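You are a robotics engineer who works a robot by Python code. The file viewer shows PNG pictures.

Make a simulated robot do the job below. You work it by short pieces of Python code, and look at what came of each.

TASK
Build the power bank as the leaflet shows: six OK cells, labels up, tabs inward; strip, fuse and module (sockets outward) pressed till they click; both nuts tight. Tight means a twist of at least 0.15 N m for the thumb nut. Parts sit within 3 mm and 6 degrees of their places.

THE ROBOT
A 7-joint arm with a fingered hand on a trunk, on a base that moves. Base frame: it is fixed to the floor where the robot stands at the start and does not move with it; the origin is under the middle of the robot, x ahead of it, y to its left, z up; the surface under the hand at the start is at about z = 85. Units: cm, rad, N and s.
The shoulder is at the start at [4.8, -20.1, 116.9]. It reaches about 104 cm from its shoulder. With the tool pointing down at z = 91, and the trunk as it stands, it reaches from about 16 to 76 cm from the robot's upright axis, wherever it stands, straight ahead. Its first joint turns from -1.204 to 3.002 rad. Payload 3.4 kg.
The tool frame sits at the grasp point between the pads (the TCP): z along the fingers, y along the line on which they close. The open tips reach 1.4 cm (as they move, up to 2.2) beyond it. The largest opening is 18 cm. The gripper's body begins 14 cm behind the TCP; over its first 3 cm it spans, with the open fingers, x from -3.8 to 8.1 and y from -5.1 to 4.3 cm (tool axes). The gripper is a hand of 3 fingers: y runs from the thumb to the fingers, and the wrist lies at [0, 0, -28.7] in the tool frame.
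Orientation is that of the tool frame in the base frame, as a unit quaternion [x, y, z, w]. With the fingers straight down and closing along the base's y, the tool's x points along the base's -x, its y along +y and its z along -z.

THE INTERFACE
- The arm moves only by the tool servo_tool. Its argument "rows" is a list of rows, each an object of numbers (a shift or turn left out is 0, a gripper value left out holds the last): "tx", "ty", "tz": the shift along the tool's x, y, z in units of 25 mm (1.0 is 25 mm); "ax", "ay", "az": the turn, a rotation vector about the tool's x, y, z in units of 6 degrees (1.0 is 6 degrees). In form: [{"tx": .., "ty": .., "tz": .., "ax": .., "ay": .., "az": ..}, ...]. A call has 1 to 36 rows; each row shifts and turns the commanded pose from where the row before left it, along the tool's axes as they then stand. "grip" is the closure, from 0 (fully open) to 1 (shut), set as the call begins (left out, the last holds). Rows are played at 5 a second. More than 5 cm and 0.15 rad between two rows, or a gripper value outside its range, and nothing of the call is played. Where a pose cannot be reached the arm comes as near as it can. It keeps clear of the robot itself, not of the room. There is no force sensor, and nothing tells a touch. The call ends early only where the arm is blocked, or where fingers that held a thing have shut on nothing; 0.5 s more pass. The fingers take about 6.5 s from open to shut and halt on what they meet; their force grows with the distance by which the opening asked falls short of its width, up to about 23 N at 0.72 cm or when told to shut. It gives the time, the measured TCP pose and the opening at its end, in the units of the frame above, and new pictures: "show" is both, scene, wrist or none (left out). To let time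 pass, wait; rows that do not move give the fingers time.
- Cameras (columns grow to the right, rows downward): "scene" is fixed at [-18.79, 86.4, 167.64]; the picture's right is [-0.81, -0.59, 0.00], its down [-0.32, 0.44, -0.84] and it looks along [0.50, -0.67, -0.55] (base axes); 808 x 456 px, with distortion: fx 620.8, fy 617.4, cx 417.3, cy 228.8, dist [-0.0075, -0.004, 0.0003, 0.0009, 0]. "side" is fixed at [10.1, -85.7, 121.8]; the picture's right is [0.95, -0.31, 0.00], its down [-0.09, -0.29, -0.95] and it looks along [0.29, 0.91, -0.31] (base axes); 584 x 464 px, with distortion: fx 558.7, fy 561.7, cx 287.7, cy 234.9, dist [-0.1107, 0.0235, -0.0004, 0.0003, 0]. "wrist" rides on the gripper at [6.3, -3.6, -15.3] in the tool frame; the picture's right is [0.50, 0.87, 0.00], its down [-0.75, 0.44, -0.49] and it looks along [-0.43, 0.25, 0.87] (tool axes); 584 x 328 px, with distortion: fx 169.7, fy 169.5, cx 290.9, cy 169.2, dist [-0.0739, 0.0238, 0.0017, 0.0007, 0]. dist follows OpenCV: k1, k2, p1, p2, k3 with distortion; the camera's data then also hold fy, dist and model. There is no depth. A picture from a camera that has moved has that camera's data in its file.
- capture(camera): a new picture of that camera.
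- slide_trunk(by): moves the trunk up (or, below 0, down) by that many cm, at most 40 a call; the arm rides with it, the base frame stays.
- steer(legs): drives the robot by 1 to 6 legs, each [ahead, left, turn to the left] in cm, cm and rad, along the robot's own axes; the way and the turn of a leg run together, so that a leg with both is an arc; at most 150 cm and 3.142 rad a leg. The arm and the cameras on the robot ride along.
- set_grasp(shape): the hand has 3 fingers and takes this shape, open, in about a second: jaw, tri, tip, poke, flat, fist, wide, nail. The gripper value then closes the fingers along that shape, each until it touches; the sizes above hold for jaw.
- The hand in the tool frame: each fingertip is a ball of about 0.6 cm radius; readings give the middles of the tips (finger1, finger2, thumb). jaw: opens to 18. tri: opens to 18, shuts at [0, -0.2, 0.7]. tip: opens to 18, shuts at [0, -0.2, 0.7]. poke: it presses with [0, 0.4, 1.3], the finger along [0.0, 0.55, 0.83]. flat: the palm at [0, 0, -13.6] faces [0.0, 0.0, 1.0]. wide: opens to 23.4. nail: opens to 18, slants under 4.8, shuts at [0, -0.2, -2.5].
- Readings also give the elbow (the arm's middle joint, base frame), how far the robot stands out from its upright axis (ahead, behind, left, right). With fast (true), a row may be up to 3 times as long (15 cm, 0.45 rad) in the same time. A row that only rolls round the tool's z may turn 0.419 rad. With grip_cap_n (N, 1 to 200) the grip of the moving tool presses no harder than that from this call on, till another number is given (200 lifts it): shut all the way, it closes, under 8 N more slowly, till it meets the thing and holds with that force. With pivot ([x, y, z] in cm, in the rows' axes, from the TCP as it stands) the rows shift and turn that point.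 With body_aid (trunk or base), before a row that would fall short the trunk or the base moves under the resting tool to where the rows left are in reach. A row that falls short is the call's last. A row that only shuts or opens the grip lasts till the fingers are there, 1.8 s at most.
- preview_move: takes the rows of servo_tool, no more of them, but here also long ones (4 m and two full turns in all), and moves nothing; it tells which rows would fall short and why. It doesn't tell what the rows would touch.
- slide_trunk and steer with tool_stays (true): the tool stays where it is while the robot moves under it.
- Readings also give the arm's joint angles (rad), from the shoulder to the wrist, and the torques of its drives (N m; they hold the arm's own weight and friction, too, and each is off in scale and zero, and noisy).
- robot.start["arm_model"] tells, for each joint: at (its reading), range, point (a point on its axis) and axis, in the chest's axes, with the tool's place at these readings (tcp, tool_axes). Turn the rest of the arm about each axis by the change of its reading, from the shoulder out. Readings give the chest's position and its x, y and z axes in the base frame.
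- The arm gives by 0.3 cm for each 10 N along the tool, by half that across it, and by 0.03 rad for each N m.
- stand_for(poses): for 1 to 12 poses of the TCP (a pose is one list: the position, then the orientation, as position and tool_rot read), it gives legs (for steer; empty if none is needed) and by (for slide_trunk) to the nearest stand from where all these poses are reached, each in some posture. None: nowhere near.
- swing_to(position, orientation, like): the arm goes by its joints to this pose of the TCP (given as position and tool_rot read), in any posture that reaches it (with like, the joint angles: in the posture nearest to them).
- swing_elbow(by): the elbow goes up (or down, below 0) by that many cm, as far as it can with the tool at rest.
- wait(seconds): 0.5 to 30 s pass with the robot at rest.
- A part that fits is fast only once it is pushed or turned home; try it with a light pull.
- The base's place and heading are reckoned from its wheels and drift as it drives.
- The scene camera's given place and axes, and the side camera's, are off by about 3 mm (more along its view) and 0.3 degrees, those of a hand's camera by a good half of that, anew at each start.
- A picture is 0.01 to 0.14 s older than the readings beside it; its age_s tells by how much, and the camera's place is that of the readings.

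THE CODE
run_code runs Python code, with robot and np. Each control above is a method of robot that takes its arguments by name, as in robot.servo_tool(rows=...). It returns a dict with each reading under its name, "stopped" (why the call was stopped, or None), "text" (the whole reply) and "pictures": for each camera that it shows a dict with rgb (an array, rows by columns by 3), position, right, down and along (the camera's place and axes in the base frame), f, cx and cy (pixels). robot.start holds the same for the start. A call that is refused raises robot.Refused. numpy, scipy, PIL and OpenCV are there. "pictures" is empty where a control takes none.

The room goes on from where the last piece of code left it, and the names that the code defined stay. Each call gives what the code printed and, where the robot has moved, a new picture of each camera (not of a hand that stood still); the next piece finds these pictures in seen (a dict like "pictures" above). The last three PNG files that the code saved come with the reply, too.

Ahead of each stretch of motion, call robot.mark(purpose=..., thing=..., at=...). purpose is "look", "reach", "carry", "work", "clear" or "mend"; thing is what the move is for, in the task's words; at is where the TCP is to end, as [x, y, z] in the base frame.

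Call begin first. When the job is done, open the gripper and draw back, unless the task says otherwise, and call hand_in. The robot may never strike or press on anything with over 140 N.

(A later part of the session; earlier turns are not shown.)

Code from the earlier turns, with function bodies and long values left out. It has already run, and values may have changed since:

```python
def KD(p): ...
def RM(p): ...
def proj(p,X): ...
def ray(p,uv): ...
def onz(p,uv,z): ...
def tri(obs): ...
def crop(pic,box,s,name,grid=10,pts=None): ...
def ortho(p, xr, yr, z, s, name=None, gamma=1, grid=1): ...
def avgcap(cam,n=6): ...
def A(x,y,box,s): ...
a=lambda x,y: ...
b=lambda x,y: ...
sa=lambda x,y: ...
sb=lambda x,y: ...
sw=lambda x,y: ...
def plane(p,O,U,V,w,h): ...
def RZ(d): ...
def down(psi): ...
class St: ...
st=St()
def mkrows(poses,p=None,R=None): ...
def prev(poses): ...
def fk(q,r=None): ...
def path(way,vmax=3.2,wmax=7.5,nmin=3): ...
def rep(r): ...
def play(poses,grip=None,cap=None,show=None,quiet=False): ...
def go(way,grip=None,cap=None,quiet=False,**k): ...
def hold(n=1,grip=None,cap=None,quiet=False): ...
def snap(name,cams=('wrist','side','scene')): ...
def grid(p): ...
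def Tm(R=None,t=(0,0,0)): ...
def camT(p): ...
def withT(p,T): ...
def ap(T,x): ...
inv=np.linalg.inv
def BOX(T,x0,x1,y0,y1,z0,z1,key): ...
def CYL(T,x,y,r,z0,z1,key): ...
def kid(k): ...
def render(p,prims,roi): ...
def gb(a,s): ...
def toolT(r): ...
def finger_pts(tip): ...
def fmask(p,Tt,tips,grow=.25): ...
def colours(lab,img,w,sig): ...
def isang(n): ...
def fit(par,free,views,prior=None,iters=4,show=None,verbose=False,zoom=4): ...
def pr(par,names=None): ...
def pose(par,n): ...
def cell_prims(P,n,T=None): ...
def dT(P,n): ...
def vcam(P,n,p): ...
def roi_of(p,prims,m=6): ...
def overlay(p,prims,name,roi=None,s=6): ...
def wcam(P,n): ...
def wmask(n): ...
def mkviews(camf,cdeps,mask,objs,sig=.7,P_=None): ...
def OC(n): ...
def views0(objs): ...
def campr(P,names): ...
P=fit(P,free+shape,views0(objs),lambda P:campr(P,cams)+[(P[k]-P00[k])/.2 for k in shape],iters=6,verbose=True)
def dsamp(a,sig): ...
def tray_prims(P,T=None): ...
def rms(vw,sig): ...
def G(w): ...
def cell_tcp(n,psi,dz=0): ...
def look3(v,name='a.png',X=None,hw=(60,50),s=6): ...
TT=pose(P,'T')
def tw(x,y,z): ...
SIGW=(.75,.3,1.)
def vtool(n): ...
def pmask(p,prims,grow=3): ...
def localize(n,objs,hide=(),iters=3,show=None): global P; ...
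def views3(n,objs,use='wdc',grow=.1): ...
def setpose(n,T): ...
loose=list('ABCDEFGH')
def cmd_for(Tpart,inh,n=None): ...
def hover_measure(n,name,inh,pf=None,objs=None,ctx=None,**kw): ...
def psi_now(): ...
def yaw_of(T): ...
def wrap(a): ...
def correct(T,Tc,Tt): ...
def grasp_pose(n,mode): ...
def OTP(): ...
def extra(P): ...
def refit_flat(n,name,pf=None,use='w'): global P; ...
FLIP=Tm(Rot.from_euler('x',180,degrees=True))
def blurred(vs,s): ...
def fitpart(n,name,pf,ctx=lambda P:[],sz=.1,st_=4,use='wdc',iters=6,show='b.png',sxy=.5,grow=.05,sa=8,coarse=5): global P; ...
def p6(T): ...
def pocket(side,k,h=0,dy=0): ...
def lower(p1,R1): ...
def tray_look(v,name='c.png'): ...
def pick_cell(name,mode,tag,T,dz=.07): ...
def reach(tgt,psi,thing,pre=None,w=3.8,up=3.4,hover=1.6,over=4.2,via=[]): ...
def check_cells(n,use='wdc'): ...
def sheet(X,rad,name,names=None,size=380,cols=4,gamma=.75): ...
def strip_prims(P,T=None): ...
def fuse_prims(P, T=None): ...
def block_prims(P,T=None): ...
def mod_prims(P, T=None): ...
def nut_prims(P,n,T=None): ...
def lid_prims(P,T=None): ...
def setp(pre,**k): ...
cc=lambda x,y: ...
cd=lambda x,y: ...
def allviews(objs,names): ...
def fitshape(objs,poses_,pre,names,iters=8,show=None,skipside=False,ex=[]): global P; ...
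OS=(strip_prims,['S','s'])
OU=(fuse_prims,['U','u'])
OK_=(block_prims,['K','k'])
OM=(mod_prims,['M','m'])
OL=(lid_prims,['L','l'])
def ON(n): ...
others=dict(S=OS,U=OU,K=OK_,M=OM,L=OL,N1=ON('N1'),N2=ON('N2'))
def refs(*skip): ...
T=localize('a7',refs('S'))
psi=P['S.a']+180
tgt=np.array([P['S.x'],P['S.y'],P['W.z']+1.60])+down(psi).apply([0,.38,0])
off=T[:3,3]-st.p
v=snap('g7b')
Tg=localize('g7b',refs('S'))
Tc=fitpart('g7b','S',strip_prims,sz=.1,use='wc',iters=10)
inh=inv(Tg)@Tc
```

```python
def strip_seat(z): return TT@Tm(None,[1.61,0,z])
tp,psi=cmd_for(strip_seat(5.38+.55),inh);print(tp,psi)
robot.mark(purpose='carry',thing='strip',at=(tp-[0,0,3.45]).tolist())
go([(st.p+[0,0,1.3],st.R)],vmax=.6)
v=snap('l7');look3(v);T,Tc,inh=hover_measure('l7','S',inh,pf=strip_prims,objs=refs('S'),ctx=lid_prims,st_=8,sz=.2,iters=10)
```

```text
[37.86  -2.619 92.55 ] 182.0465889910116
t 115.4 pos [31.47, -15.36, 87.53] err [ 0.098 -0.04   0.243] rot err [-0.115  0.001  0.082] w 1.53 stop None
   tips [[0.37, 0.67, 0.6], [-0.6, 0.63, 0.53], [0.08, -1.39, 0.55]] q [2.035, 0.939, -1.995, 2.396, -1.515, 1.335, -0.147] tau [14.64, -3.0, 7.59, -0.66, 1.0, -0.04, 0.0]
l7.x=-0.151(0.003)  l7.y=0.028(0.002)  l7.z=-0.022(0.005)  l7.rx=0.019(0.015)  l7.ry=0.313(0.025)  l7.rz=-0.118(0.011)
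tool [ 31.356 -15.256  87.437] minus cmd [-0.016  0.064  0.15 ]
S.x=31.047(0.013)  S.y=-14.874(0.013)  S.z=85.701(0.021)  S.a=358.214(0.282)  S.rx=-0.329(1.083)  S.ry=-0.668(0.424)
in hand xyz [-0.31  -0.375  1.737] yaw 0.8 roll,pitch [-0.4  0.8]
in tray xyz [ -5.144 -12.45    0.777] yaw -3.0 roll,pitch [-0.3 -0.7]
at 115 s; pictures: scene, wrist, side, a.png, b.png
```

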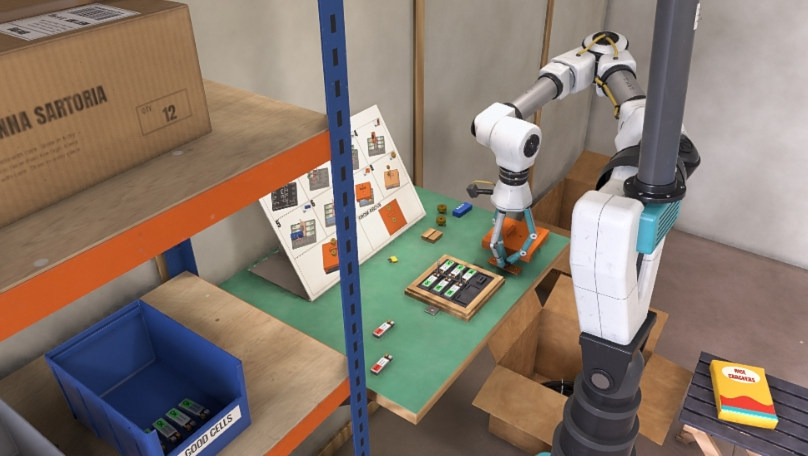

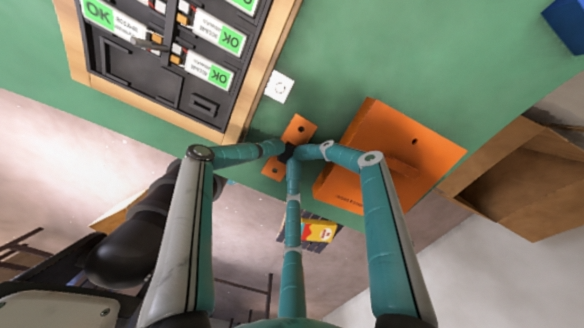

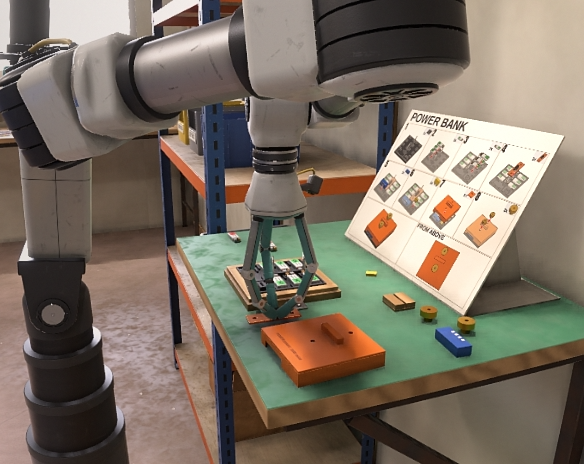

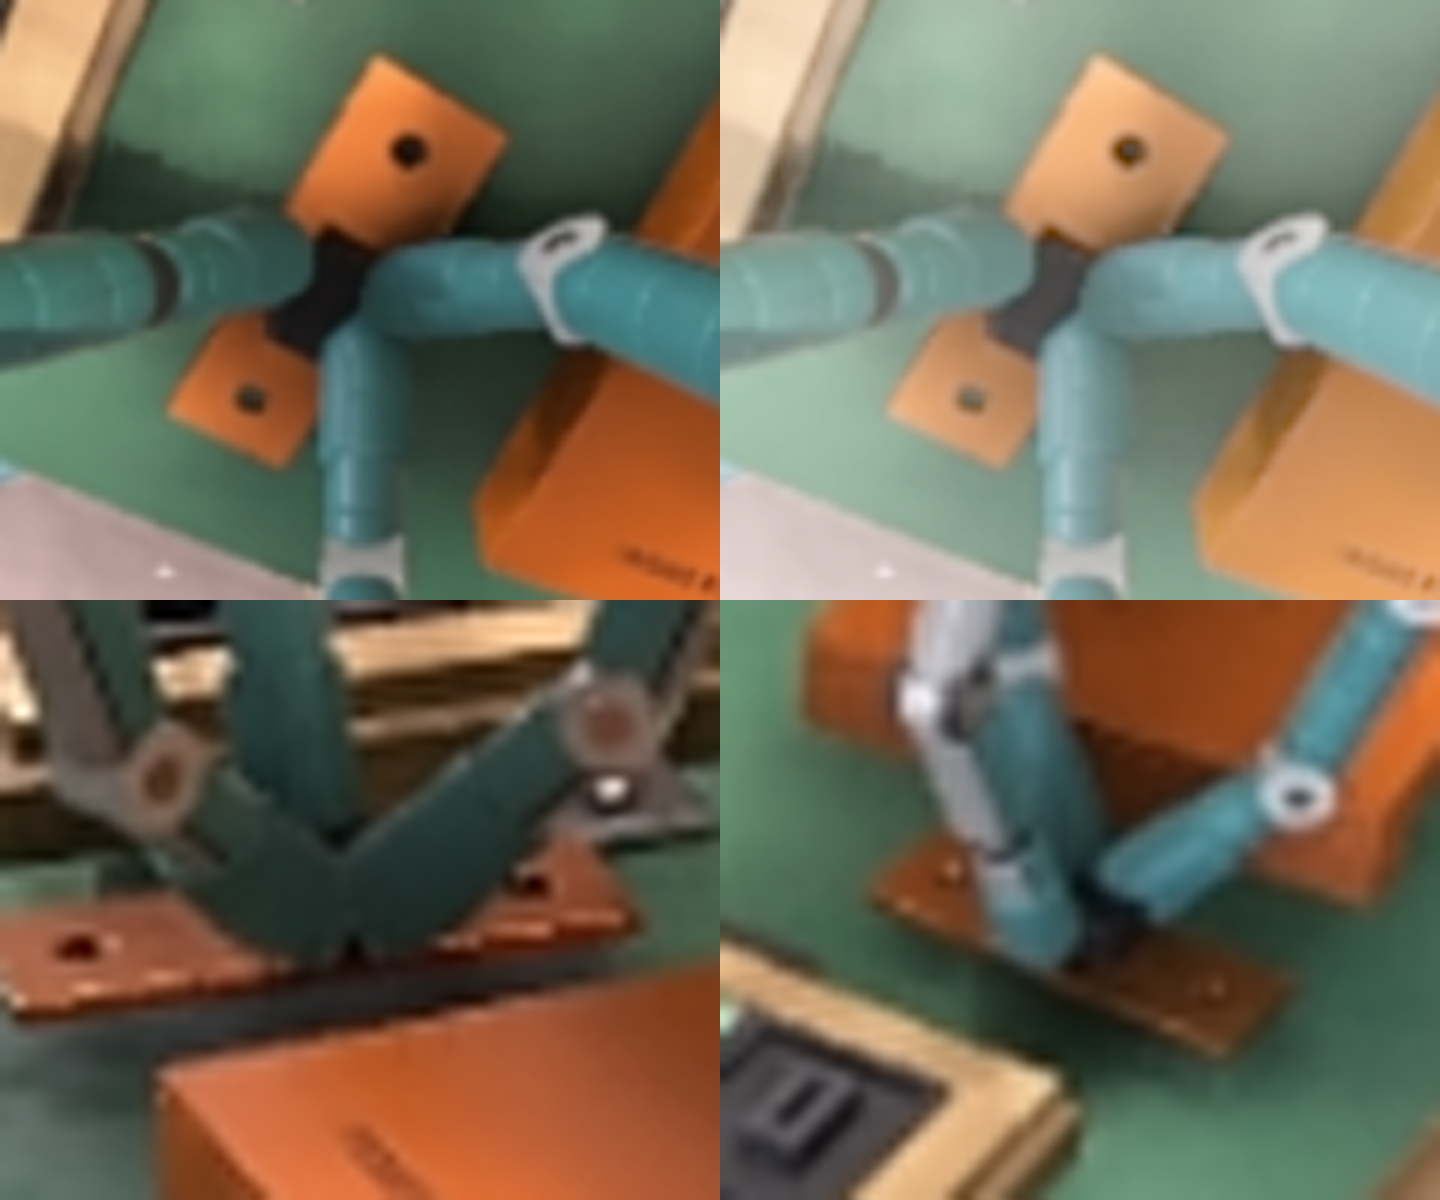

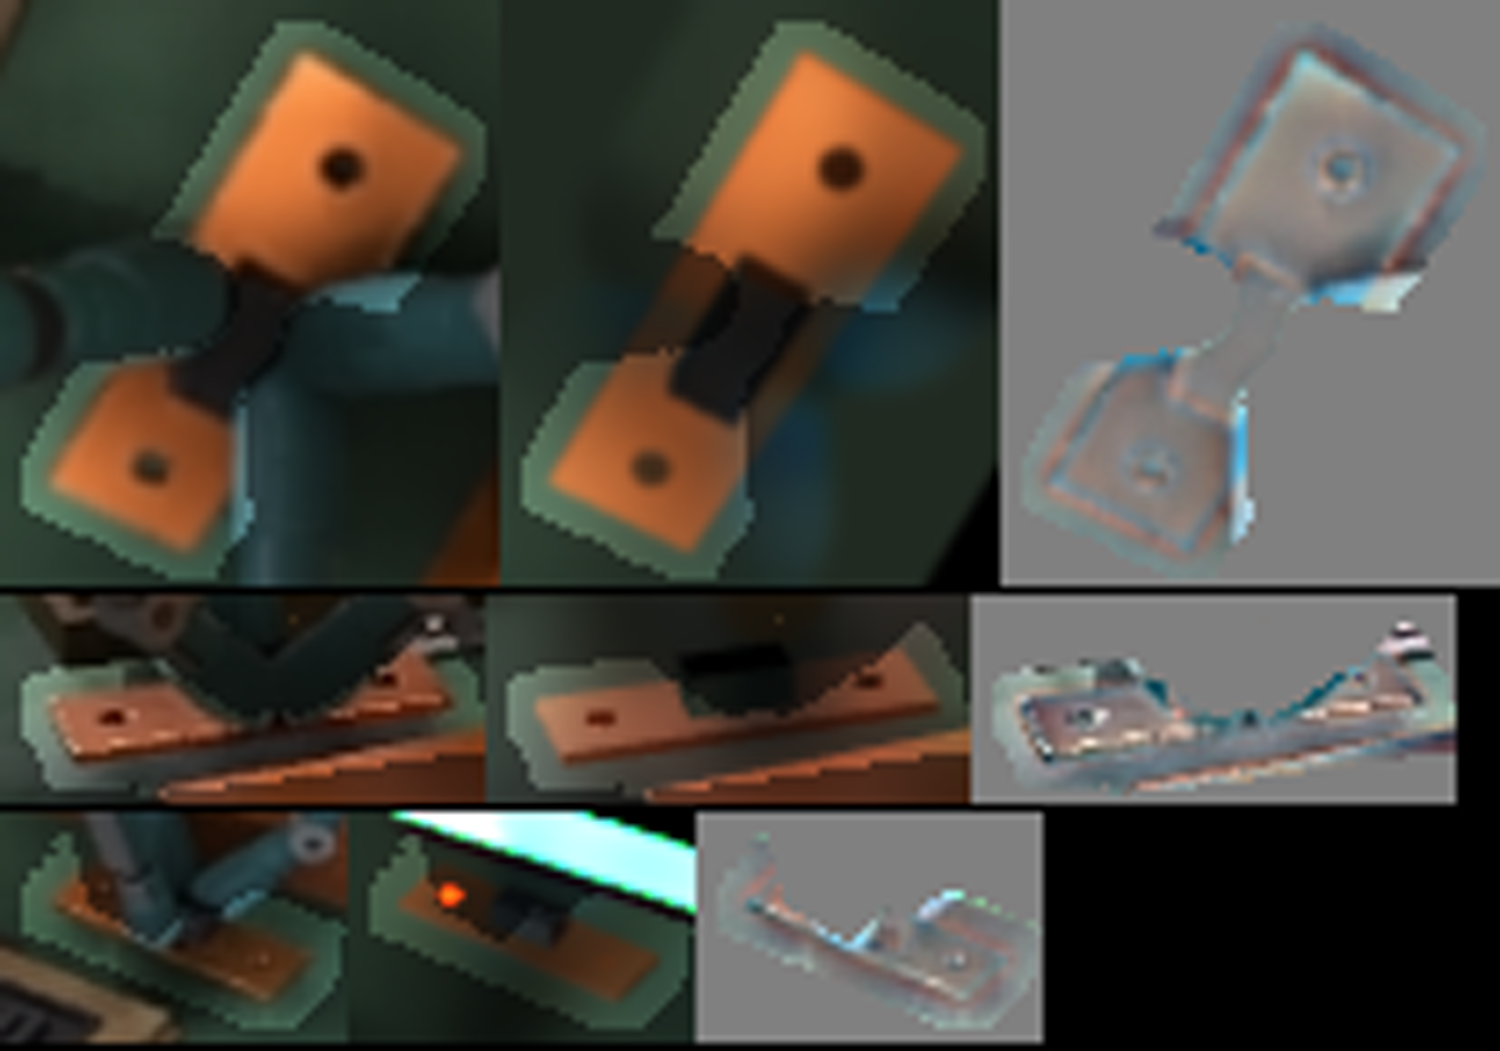

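```python
tp,psi=cmd_for(strip_seat(5.38+.55),inh);off=np.array([.02,.1,.18])
go([(np.r_[st.p[:2]+[.5,1.0],92.0],st.R),(tp+[-1.2,-2.8,.7],down(psi)),(tp-off,down(psi))],vmax=1.4)
v=snap('h7');look3(v);T,Tc,inh=hover_measure('h7','S',inh,pf=strip_prims,objs=refs('S'),st_=5,sz=.1,iters=10,coarse=0)
# refine studs from many views
def studs(P):
    o=[]
    for i in(0,1): o+=[CYL(TT,P['q.x%d'%i],P['q.y%d'%i],P['q.r'],2.4,P['q.h1'],'qs%d'%i),CYL(TT,P['q.x%d'%i],P['q.y%d'%i],P['q.r2'],P['q.h1'],P['q.h'],'qt%d'%i)]
    return o
setp('q',x0=-1.2,y0=0,x1=4.42,y1=0,r=.22,r2=.23,h1=4.29,h=5.38)
vs=[]
for n,cl in [('v1',''),('v2',''),('g1',''),('h1',''),('r1','B'),('r3','BAE'),('a4','BAE'),('g4','BAE'),('m5','BAECD'),('r2b','BA'),('a7','BAECDF'),('l7','BAECDF')]:
    bg=[q for q in tray_prims(P) if not q[4].startswith('stud')]+sum([cell_prims(P,c) for c in cl],[])
    for i in(0,1):
        for vw in mkviews(lambda P,n=n:wcam(P,n),[n],wmask(n)*(1-pmask(wcam(P,n),studs(P),3)),[(lambda P,i=i:studs(P)[2*i:2*i+2],['q'])],SIGW):
            vw['prims']=lambda P,bg=bg:studs(P)+bg;vs.append(vw)
P=fit(P,[k for k in P if k.startswith('q.')],vs,iters=8,show='c.png',zoom=3);pr(P)
```

```text
t 119.1 pos [37.84, -2.78, 92.76] err [-0.001 -0.032  0.349] rot err [ 0.229  0.004 -0.256] w 1.59 stop None
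   tips [[0.43, 0.63, 0.51], [-0.6, 0.58, 0.55], [0.07, -1.39, 0.71]] q [2.051, 0.543, -1.866, 2.082, -1.325, 1.339, -0.141] tau [18.05, 0.29, 8.83, -2.06, 0.8, -0.21, -0.08]
h7.x=-0.102(0.005)  h7.y=-0.078(0.005)  h7.z=0.011(0.005)  h7.rx=0.076(0.017)  h7.ry=0.142(0.032)  h7.rz=0.112(0.007)
tool [37.869 -2.741 92.666] minus cmd [0.028 0.007 0.255]
S.x=37.493(0.016)  S.y=-2.381(0.014)  S.z=90.905(0.018)  S.a=1.211(0.358)  S.rx=2.166(0.847)  S.ry=0.469(0.426)
in hand xyz [-0.359 -0.364  1.763] yaw 0.7 roll,pitch [ 1.9 -0.3]
in tray xyz [ 1.563 -0.096  5.981] yaw 0.0 roll,pitch [2.2 0.5]
q.x0=-1.192(0.005)  q.y0=-0.015(0.005)  q.x1=4.427(0.004)  q.y1=-0.002(0.006)  q.r=0.235(0.006)  q.r2=0.241(0.003)  q.h1=4.276(0.012)  q.h=5.417(0.010)
at 119 s; pictures: scene, wrist, side, a.png, b.png, c.png
```

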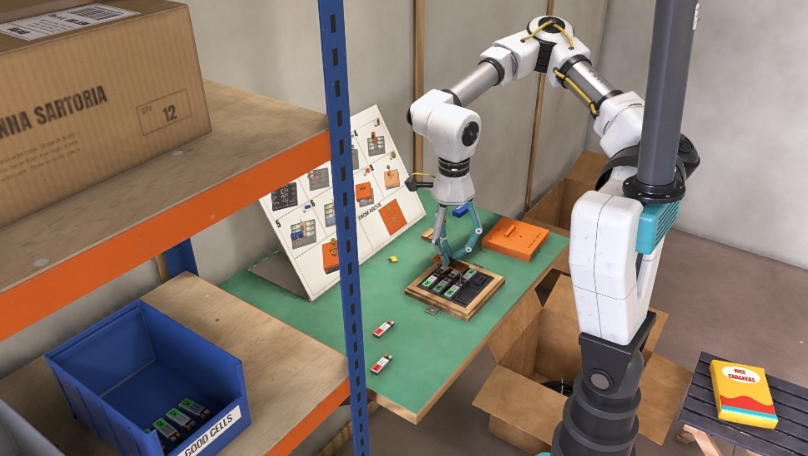

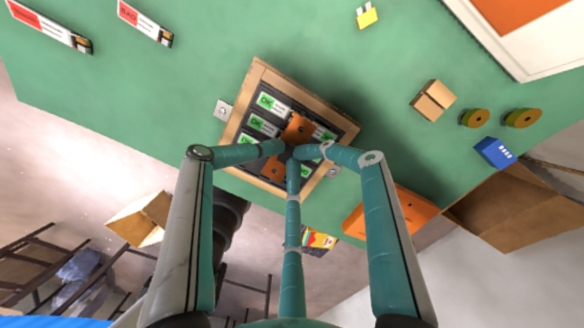

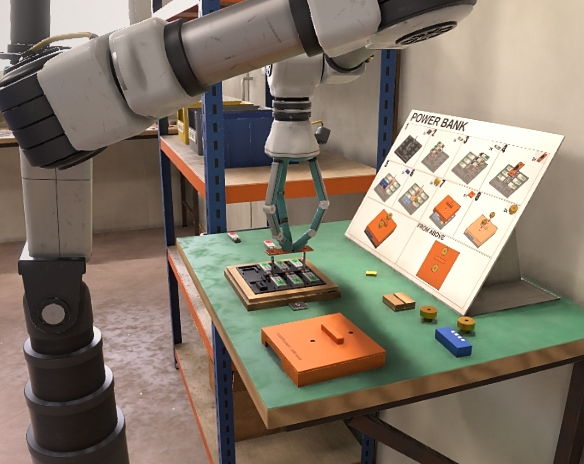

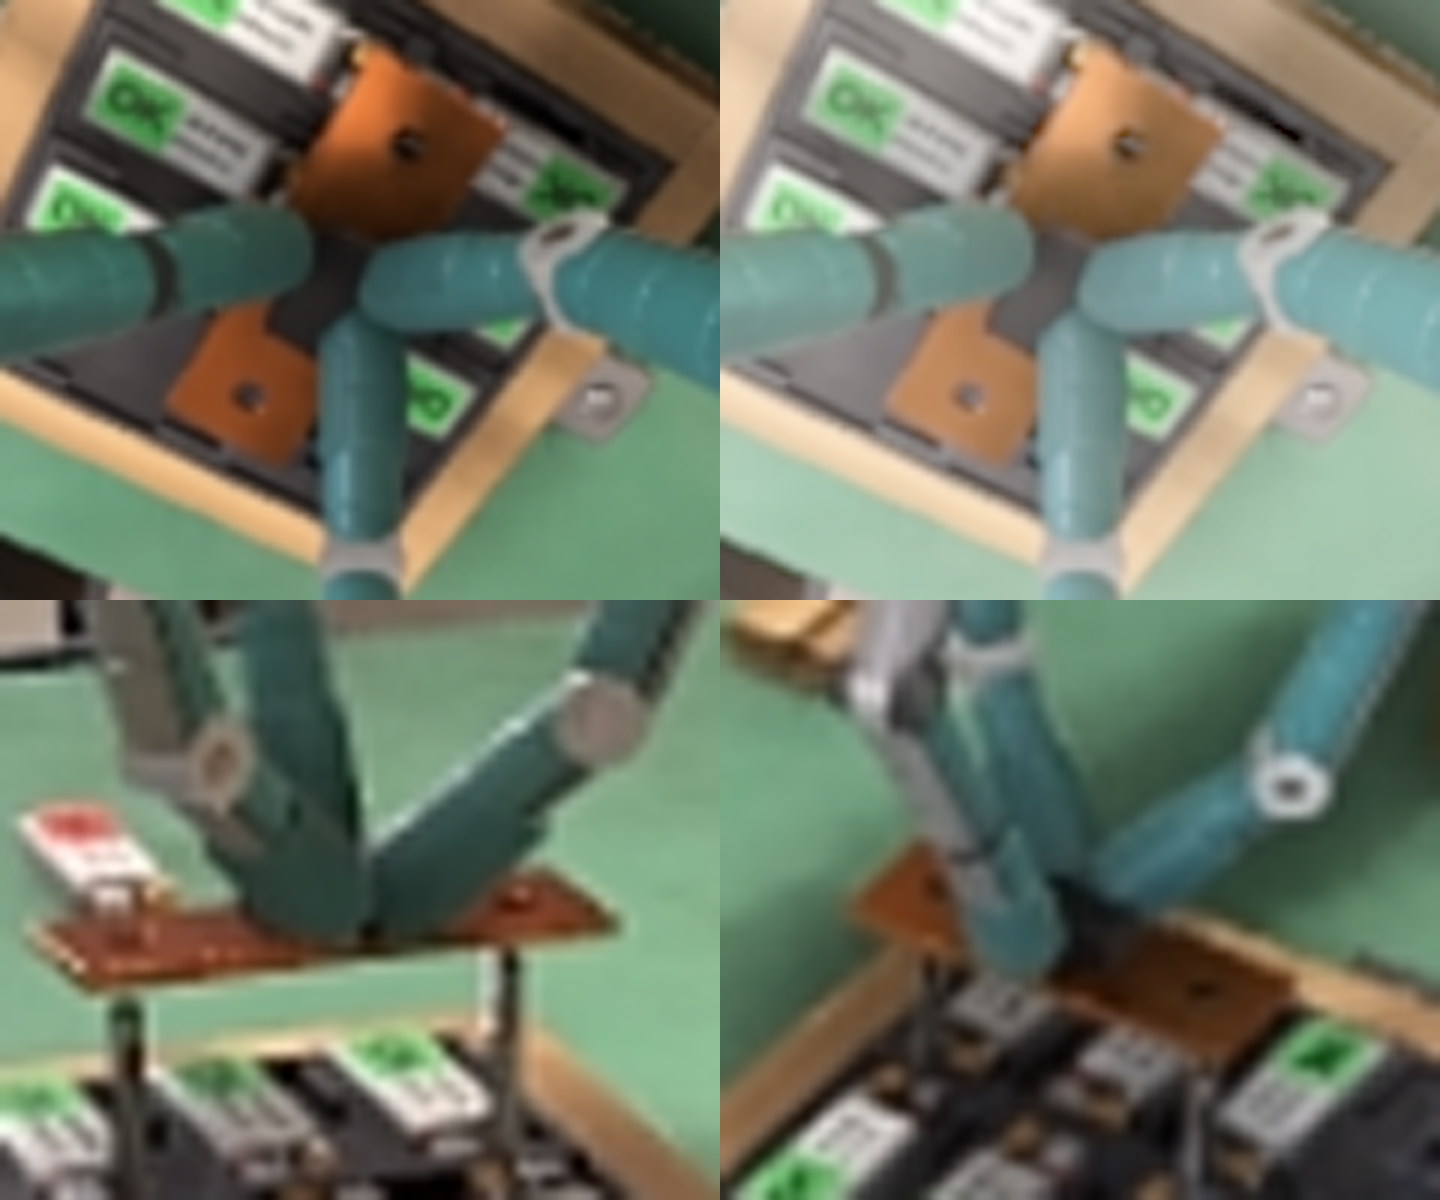

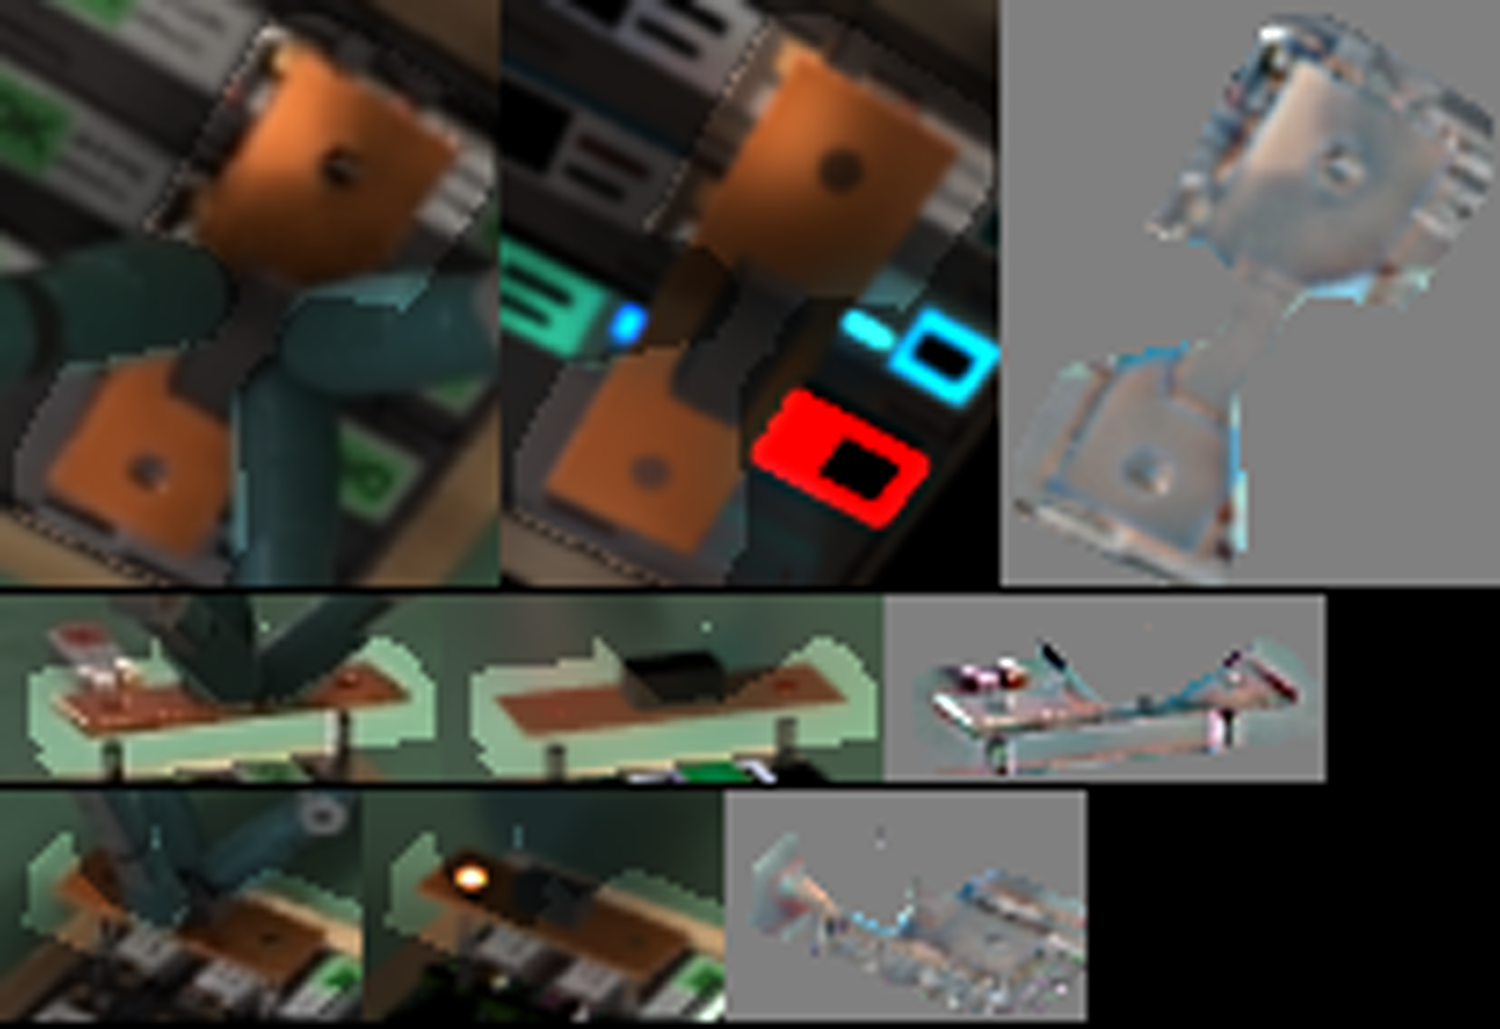

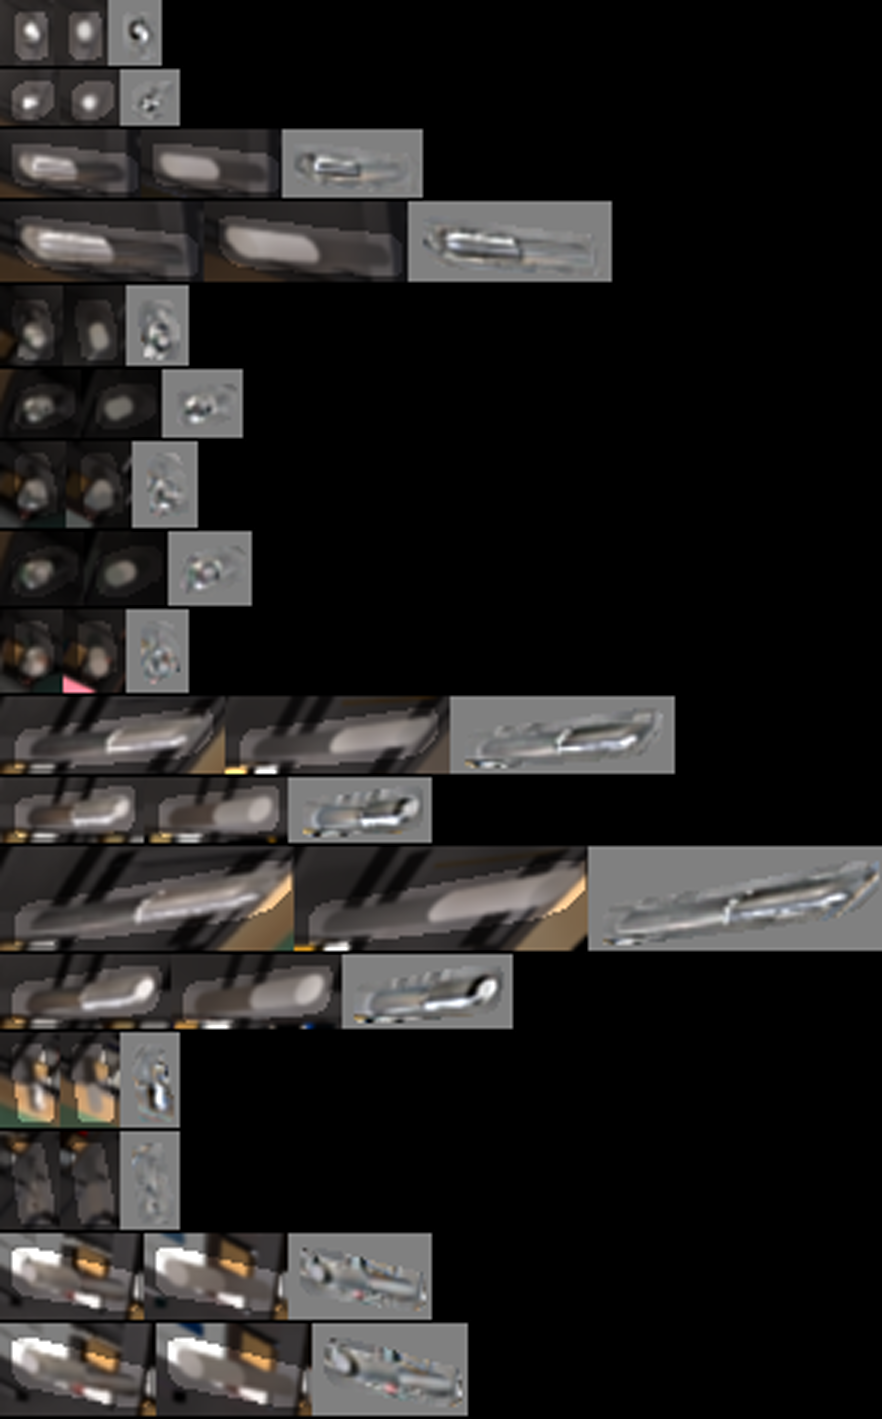

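```python
def strip_seat(z): return TT@Tm(None,[1.615,-.008,z])
p1,R1=correct(T,Tc,strip_seat(4.7));dz=st.p[2]-p1[2]
play([(p1+[0,0,dz*f],R1) for f in (.95,.85,.7,.55,.4,.2,0)])
v=snap('p7');look3(v);T,Tc,inh=hover_measure('p7','S',inh,pf=strip_prims,objs=refs('S'),st_=5,sz=.15,iters=10,coarse=0)
```

```text
correction [ 0.05   0.089 -1.281] -0.01
t 120.9 pos [37.84, -2.61, 91.28] err [-0.05   0.049  0.149] rot err [ 0.229  0.004 -0.249] w 1.49 stop None
   tips [[0.45, 0.63, 0.55], [-0.6, 0.58, 0.55], [0.07, -1.39, 0.71]] q [2.03, 0.536, -1.878, 2.084, -1.351, 1.323, -0.129] tau [18.02, -0.45, 8.63, -2.5, 0.78, -0.22, 0.03]
p7.x=-0.161(0.005)  p7.y=-0.012(0.005)  p7.z=0.074(0.005)  p7.rx=0.150(0.017)  p7.ry=0.129(0.031)  p7.rz=0.059(0.008)
tool [37.882 -2.618 91.369] minus cmd [-0.008  0.041  0.238]
S.x=37.527(0.015)  S.y=-2.241(0.013)  S.z=89.696(0.018)  S.a=0.539(0.373)  S.rx=-1.164(0.812)  S.ry=-1.005(0.464)
in hand xyz [-0.339 -0.379  1.676] yaw 1.4 roll,pitch [-1.5  1.1]
in tray xyz [1.6   0.043 4.771] yaw -0.7 roll,pitch [-1.2 -1. ]
at 121 s; pictures: scene, wrist, side, a.png, b.png
```

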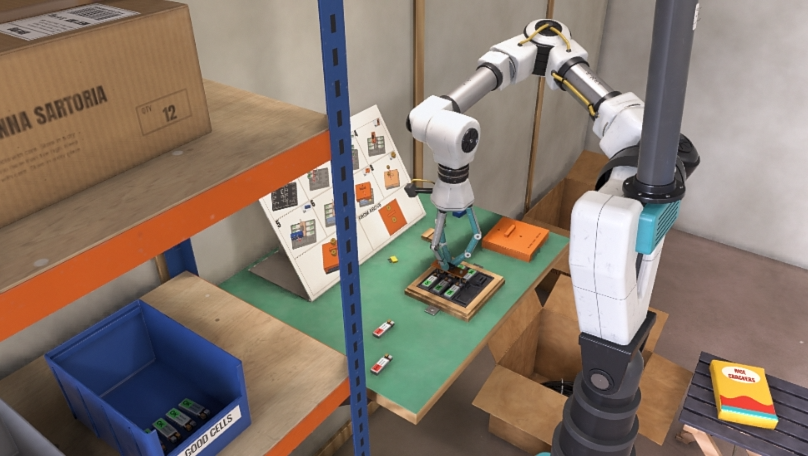

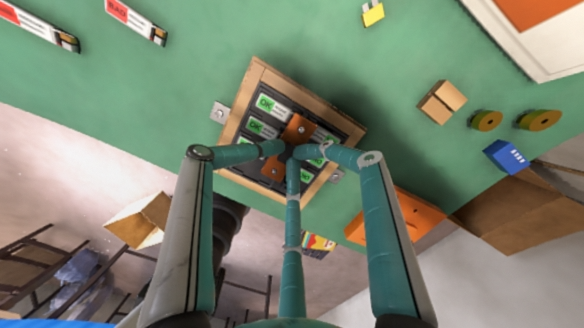

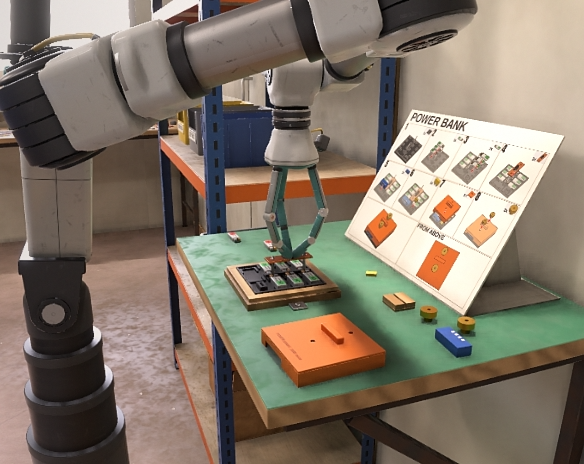

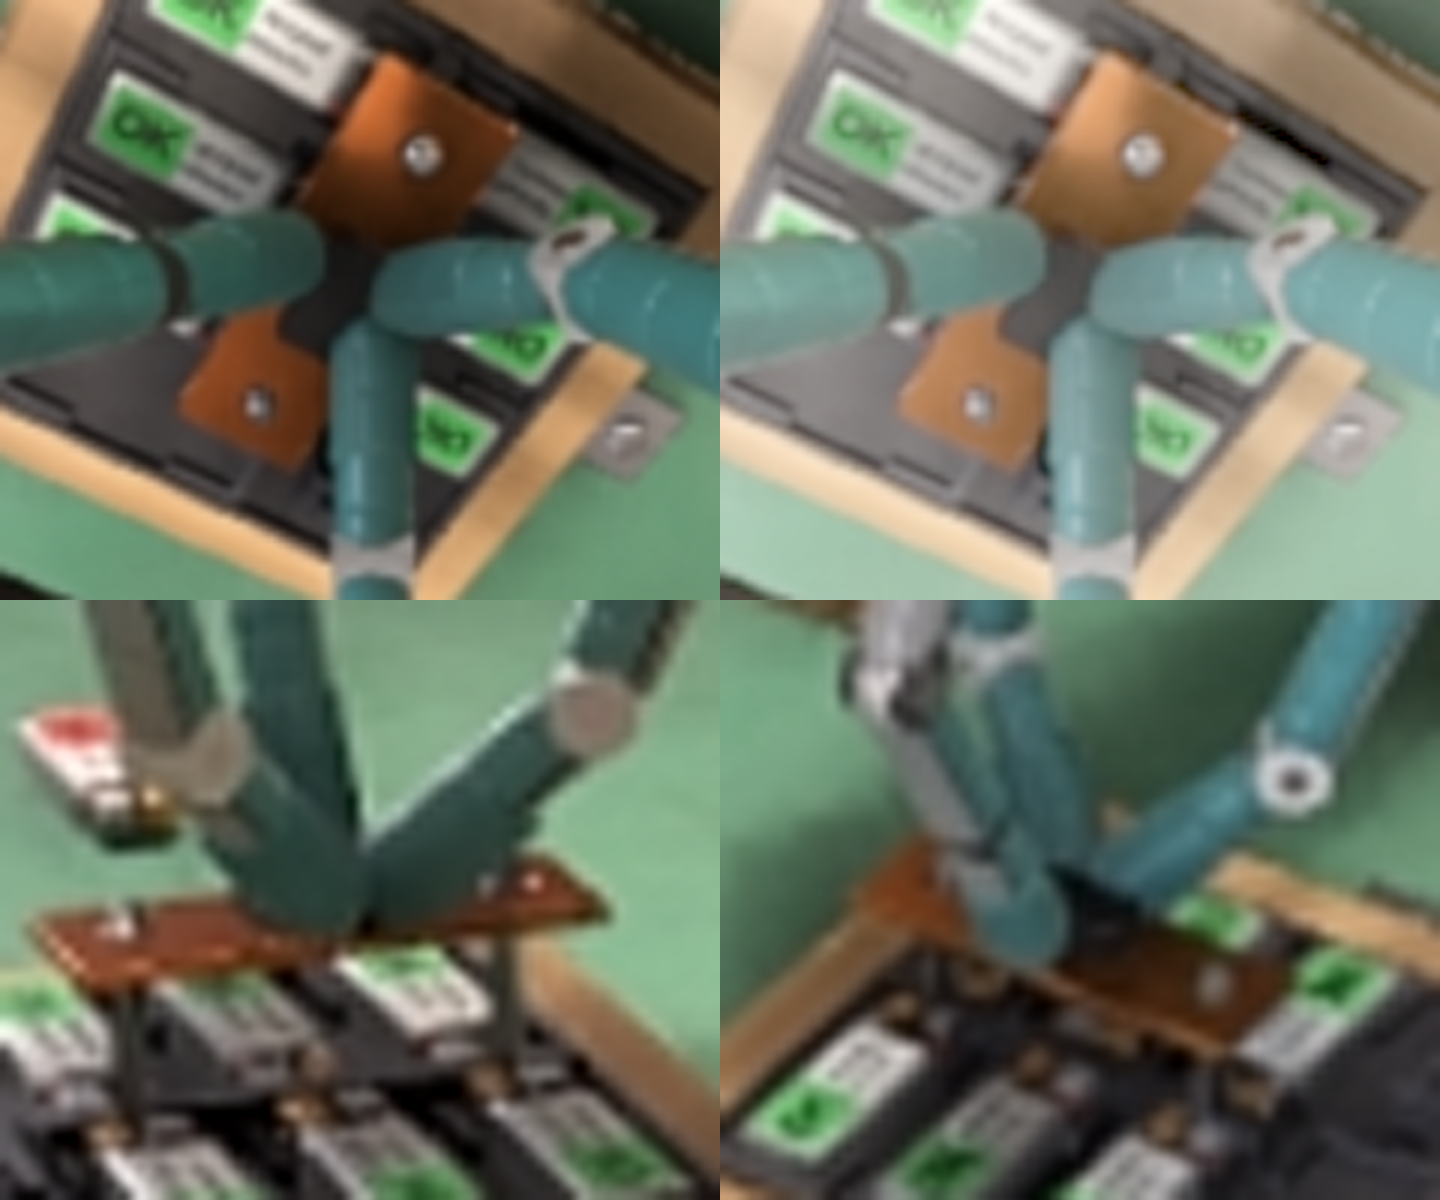

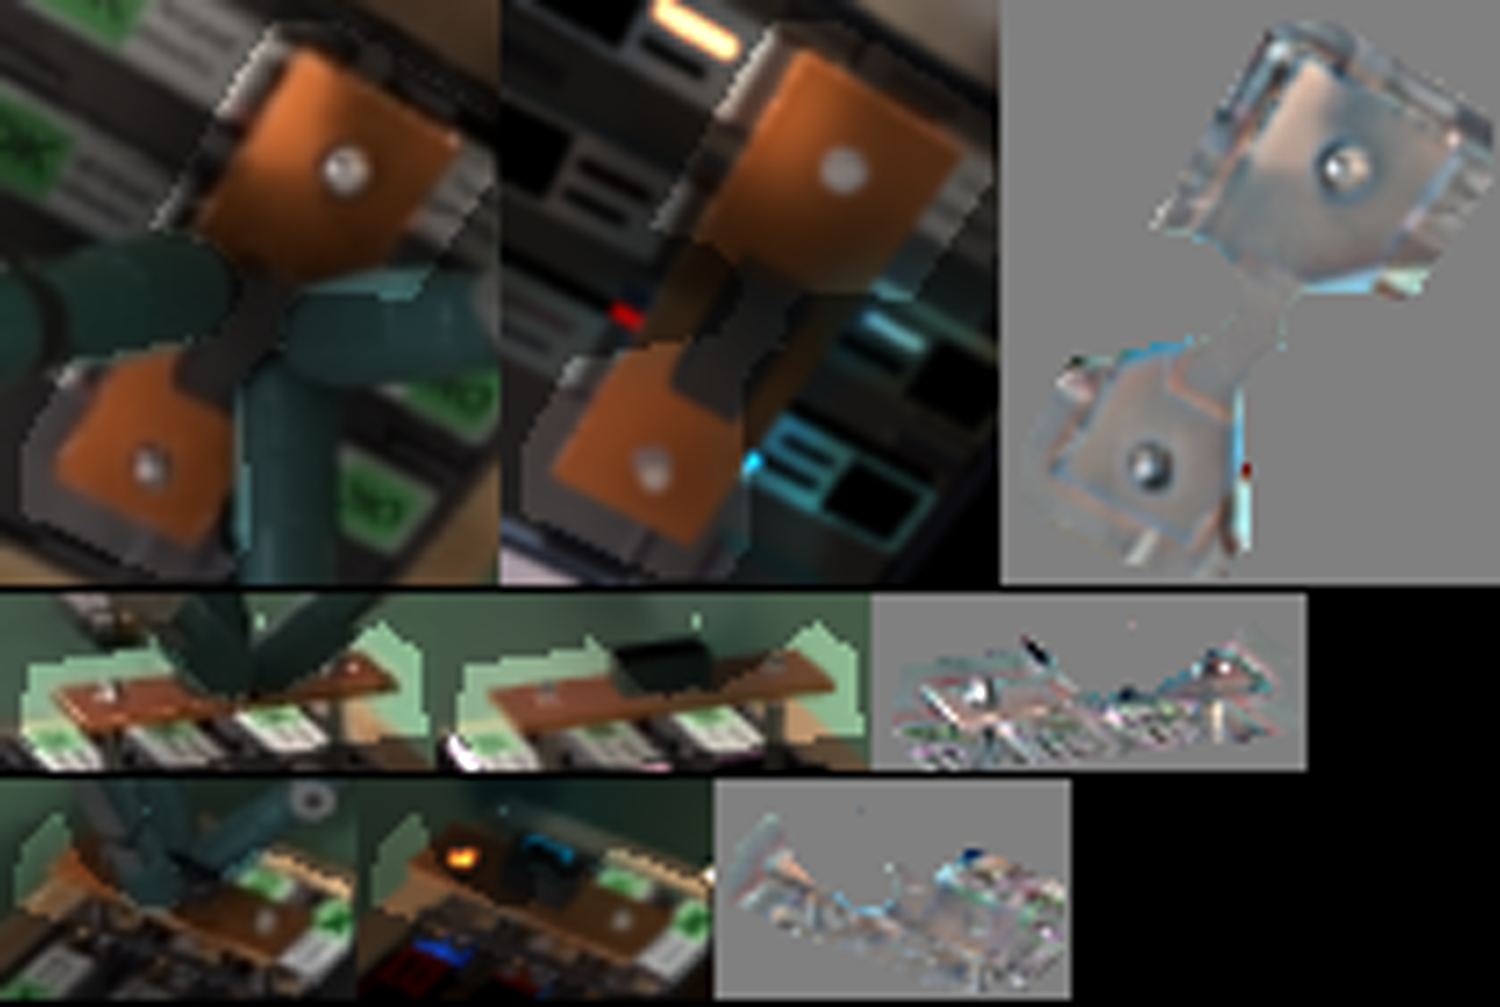

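```python
p1=st.p+[0,-.03,2.45-4.771];go([(p1,RZ(.3)*st.R)],vmax=.55)
v=snap('s7');look3(v);T,Tc,inh=hover_measure('s7','S',inh,pf=strip_prims,objs=refs('S'),st_=5,sz=.15,iters=10,coarse=0)
```

```text
t 122.7 pos [37.74, -2.78, 89.09] err [-0.15  -0.091  0.28 ] rot err [ 0.002 -0.115 -0.091] w 1.5 stop None
   tips [[0.45, 0.63, 0.55], [-0.6, 0.58, 0.55], [-0.04, -1.45, 0.62]] q [1.995, 0.525, -1.899, 2.086, -1.4, 1.3, -0.119] tau [17.15, -0.35, 7.7, -1.46, 0.53, -0.19, -0.1]
s7.x=-0.072(0.003)  s7.y=-0.026(0.004)  s7.z=-0.022(0.005)  s7.rx=0.137(0.015)  s7.ry=0.094(0.030)  s7.rz=0.024(0.008)
tool [37.842 -2.658 89.146] minus cmd [-0.049  0.031  0.336]
S.x=37.485(0.022)  S.y=-2.305(0.018)  S.z=87.467(0.022)  S.a=0.830(0.473)  S.rx=0.903(0.904)  S.ry=-0.266(0.520)
in hand xyz [-0.344 -0.362  1.679] yaw 1.6 roll,pitch [0.7 0.2]
in tray xyz [ 1.557 -0.02   2.543] yaw -0.4 roll,pitch [ 0.9 -0.3]
at 123 s; pictures: scene, wrist, side, a.png, b.png
```

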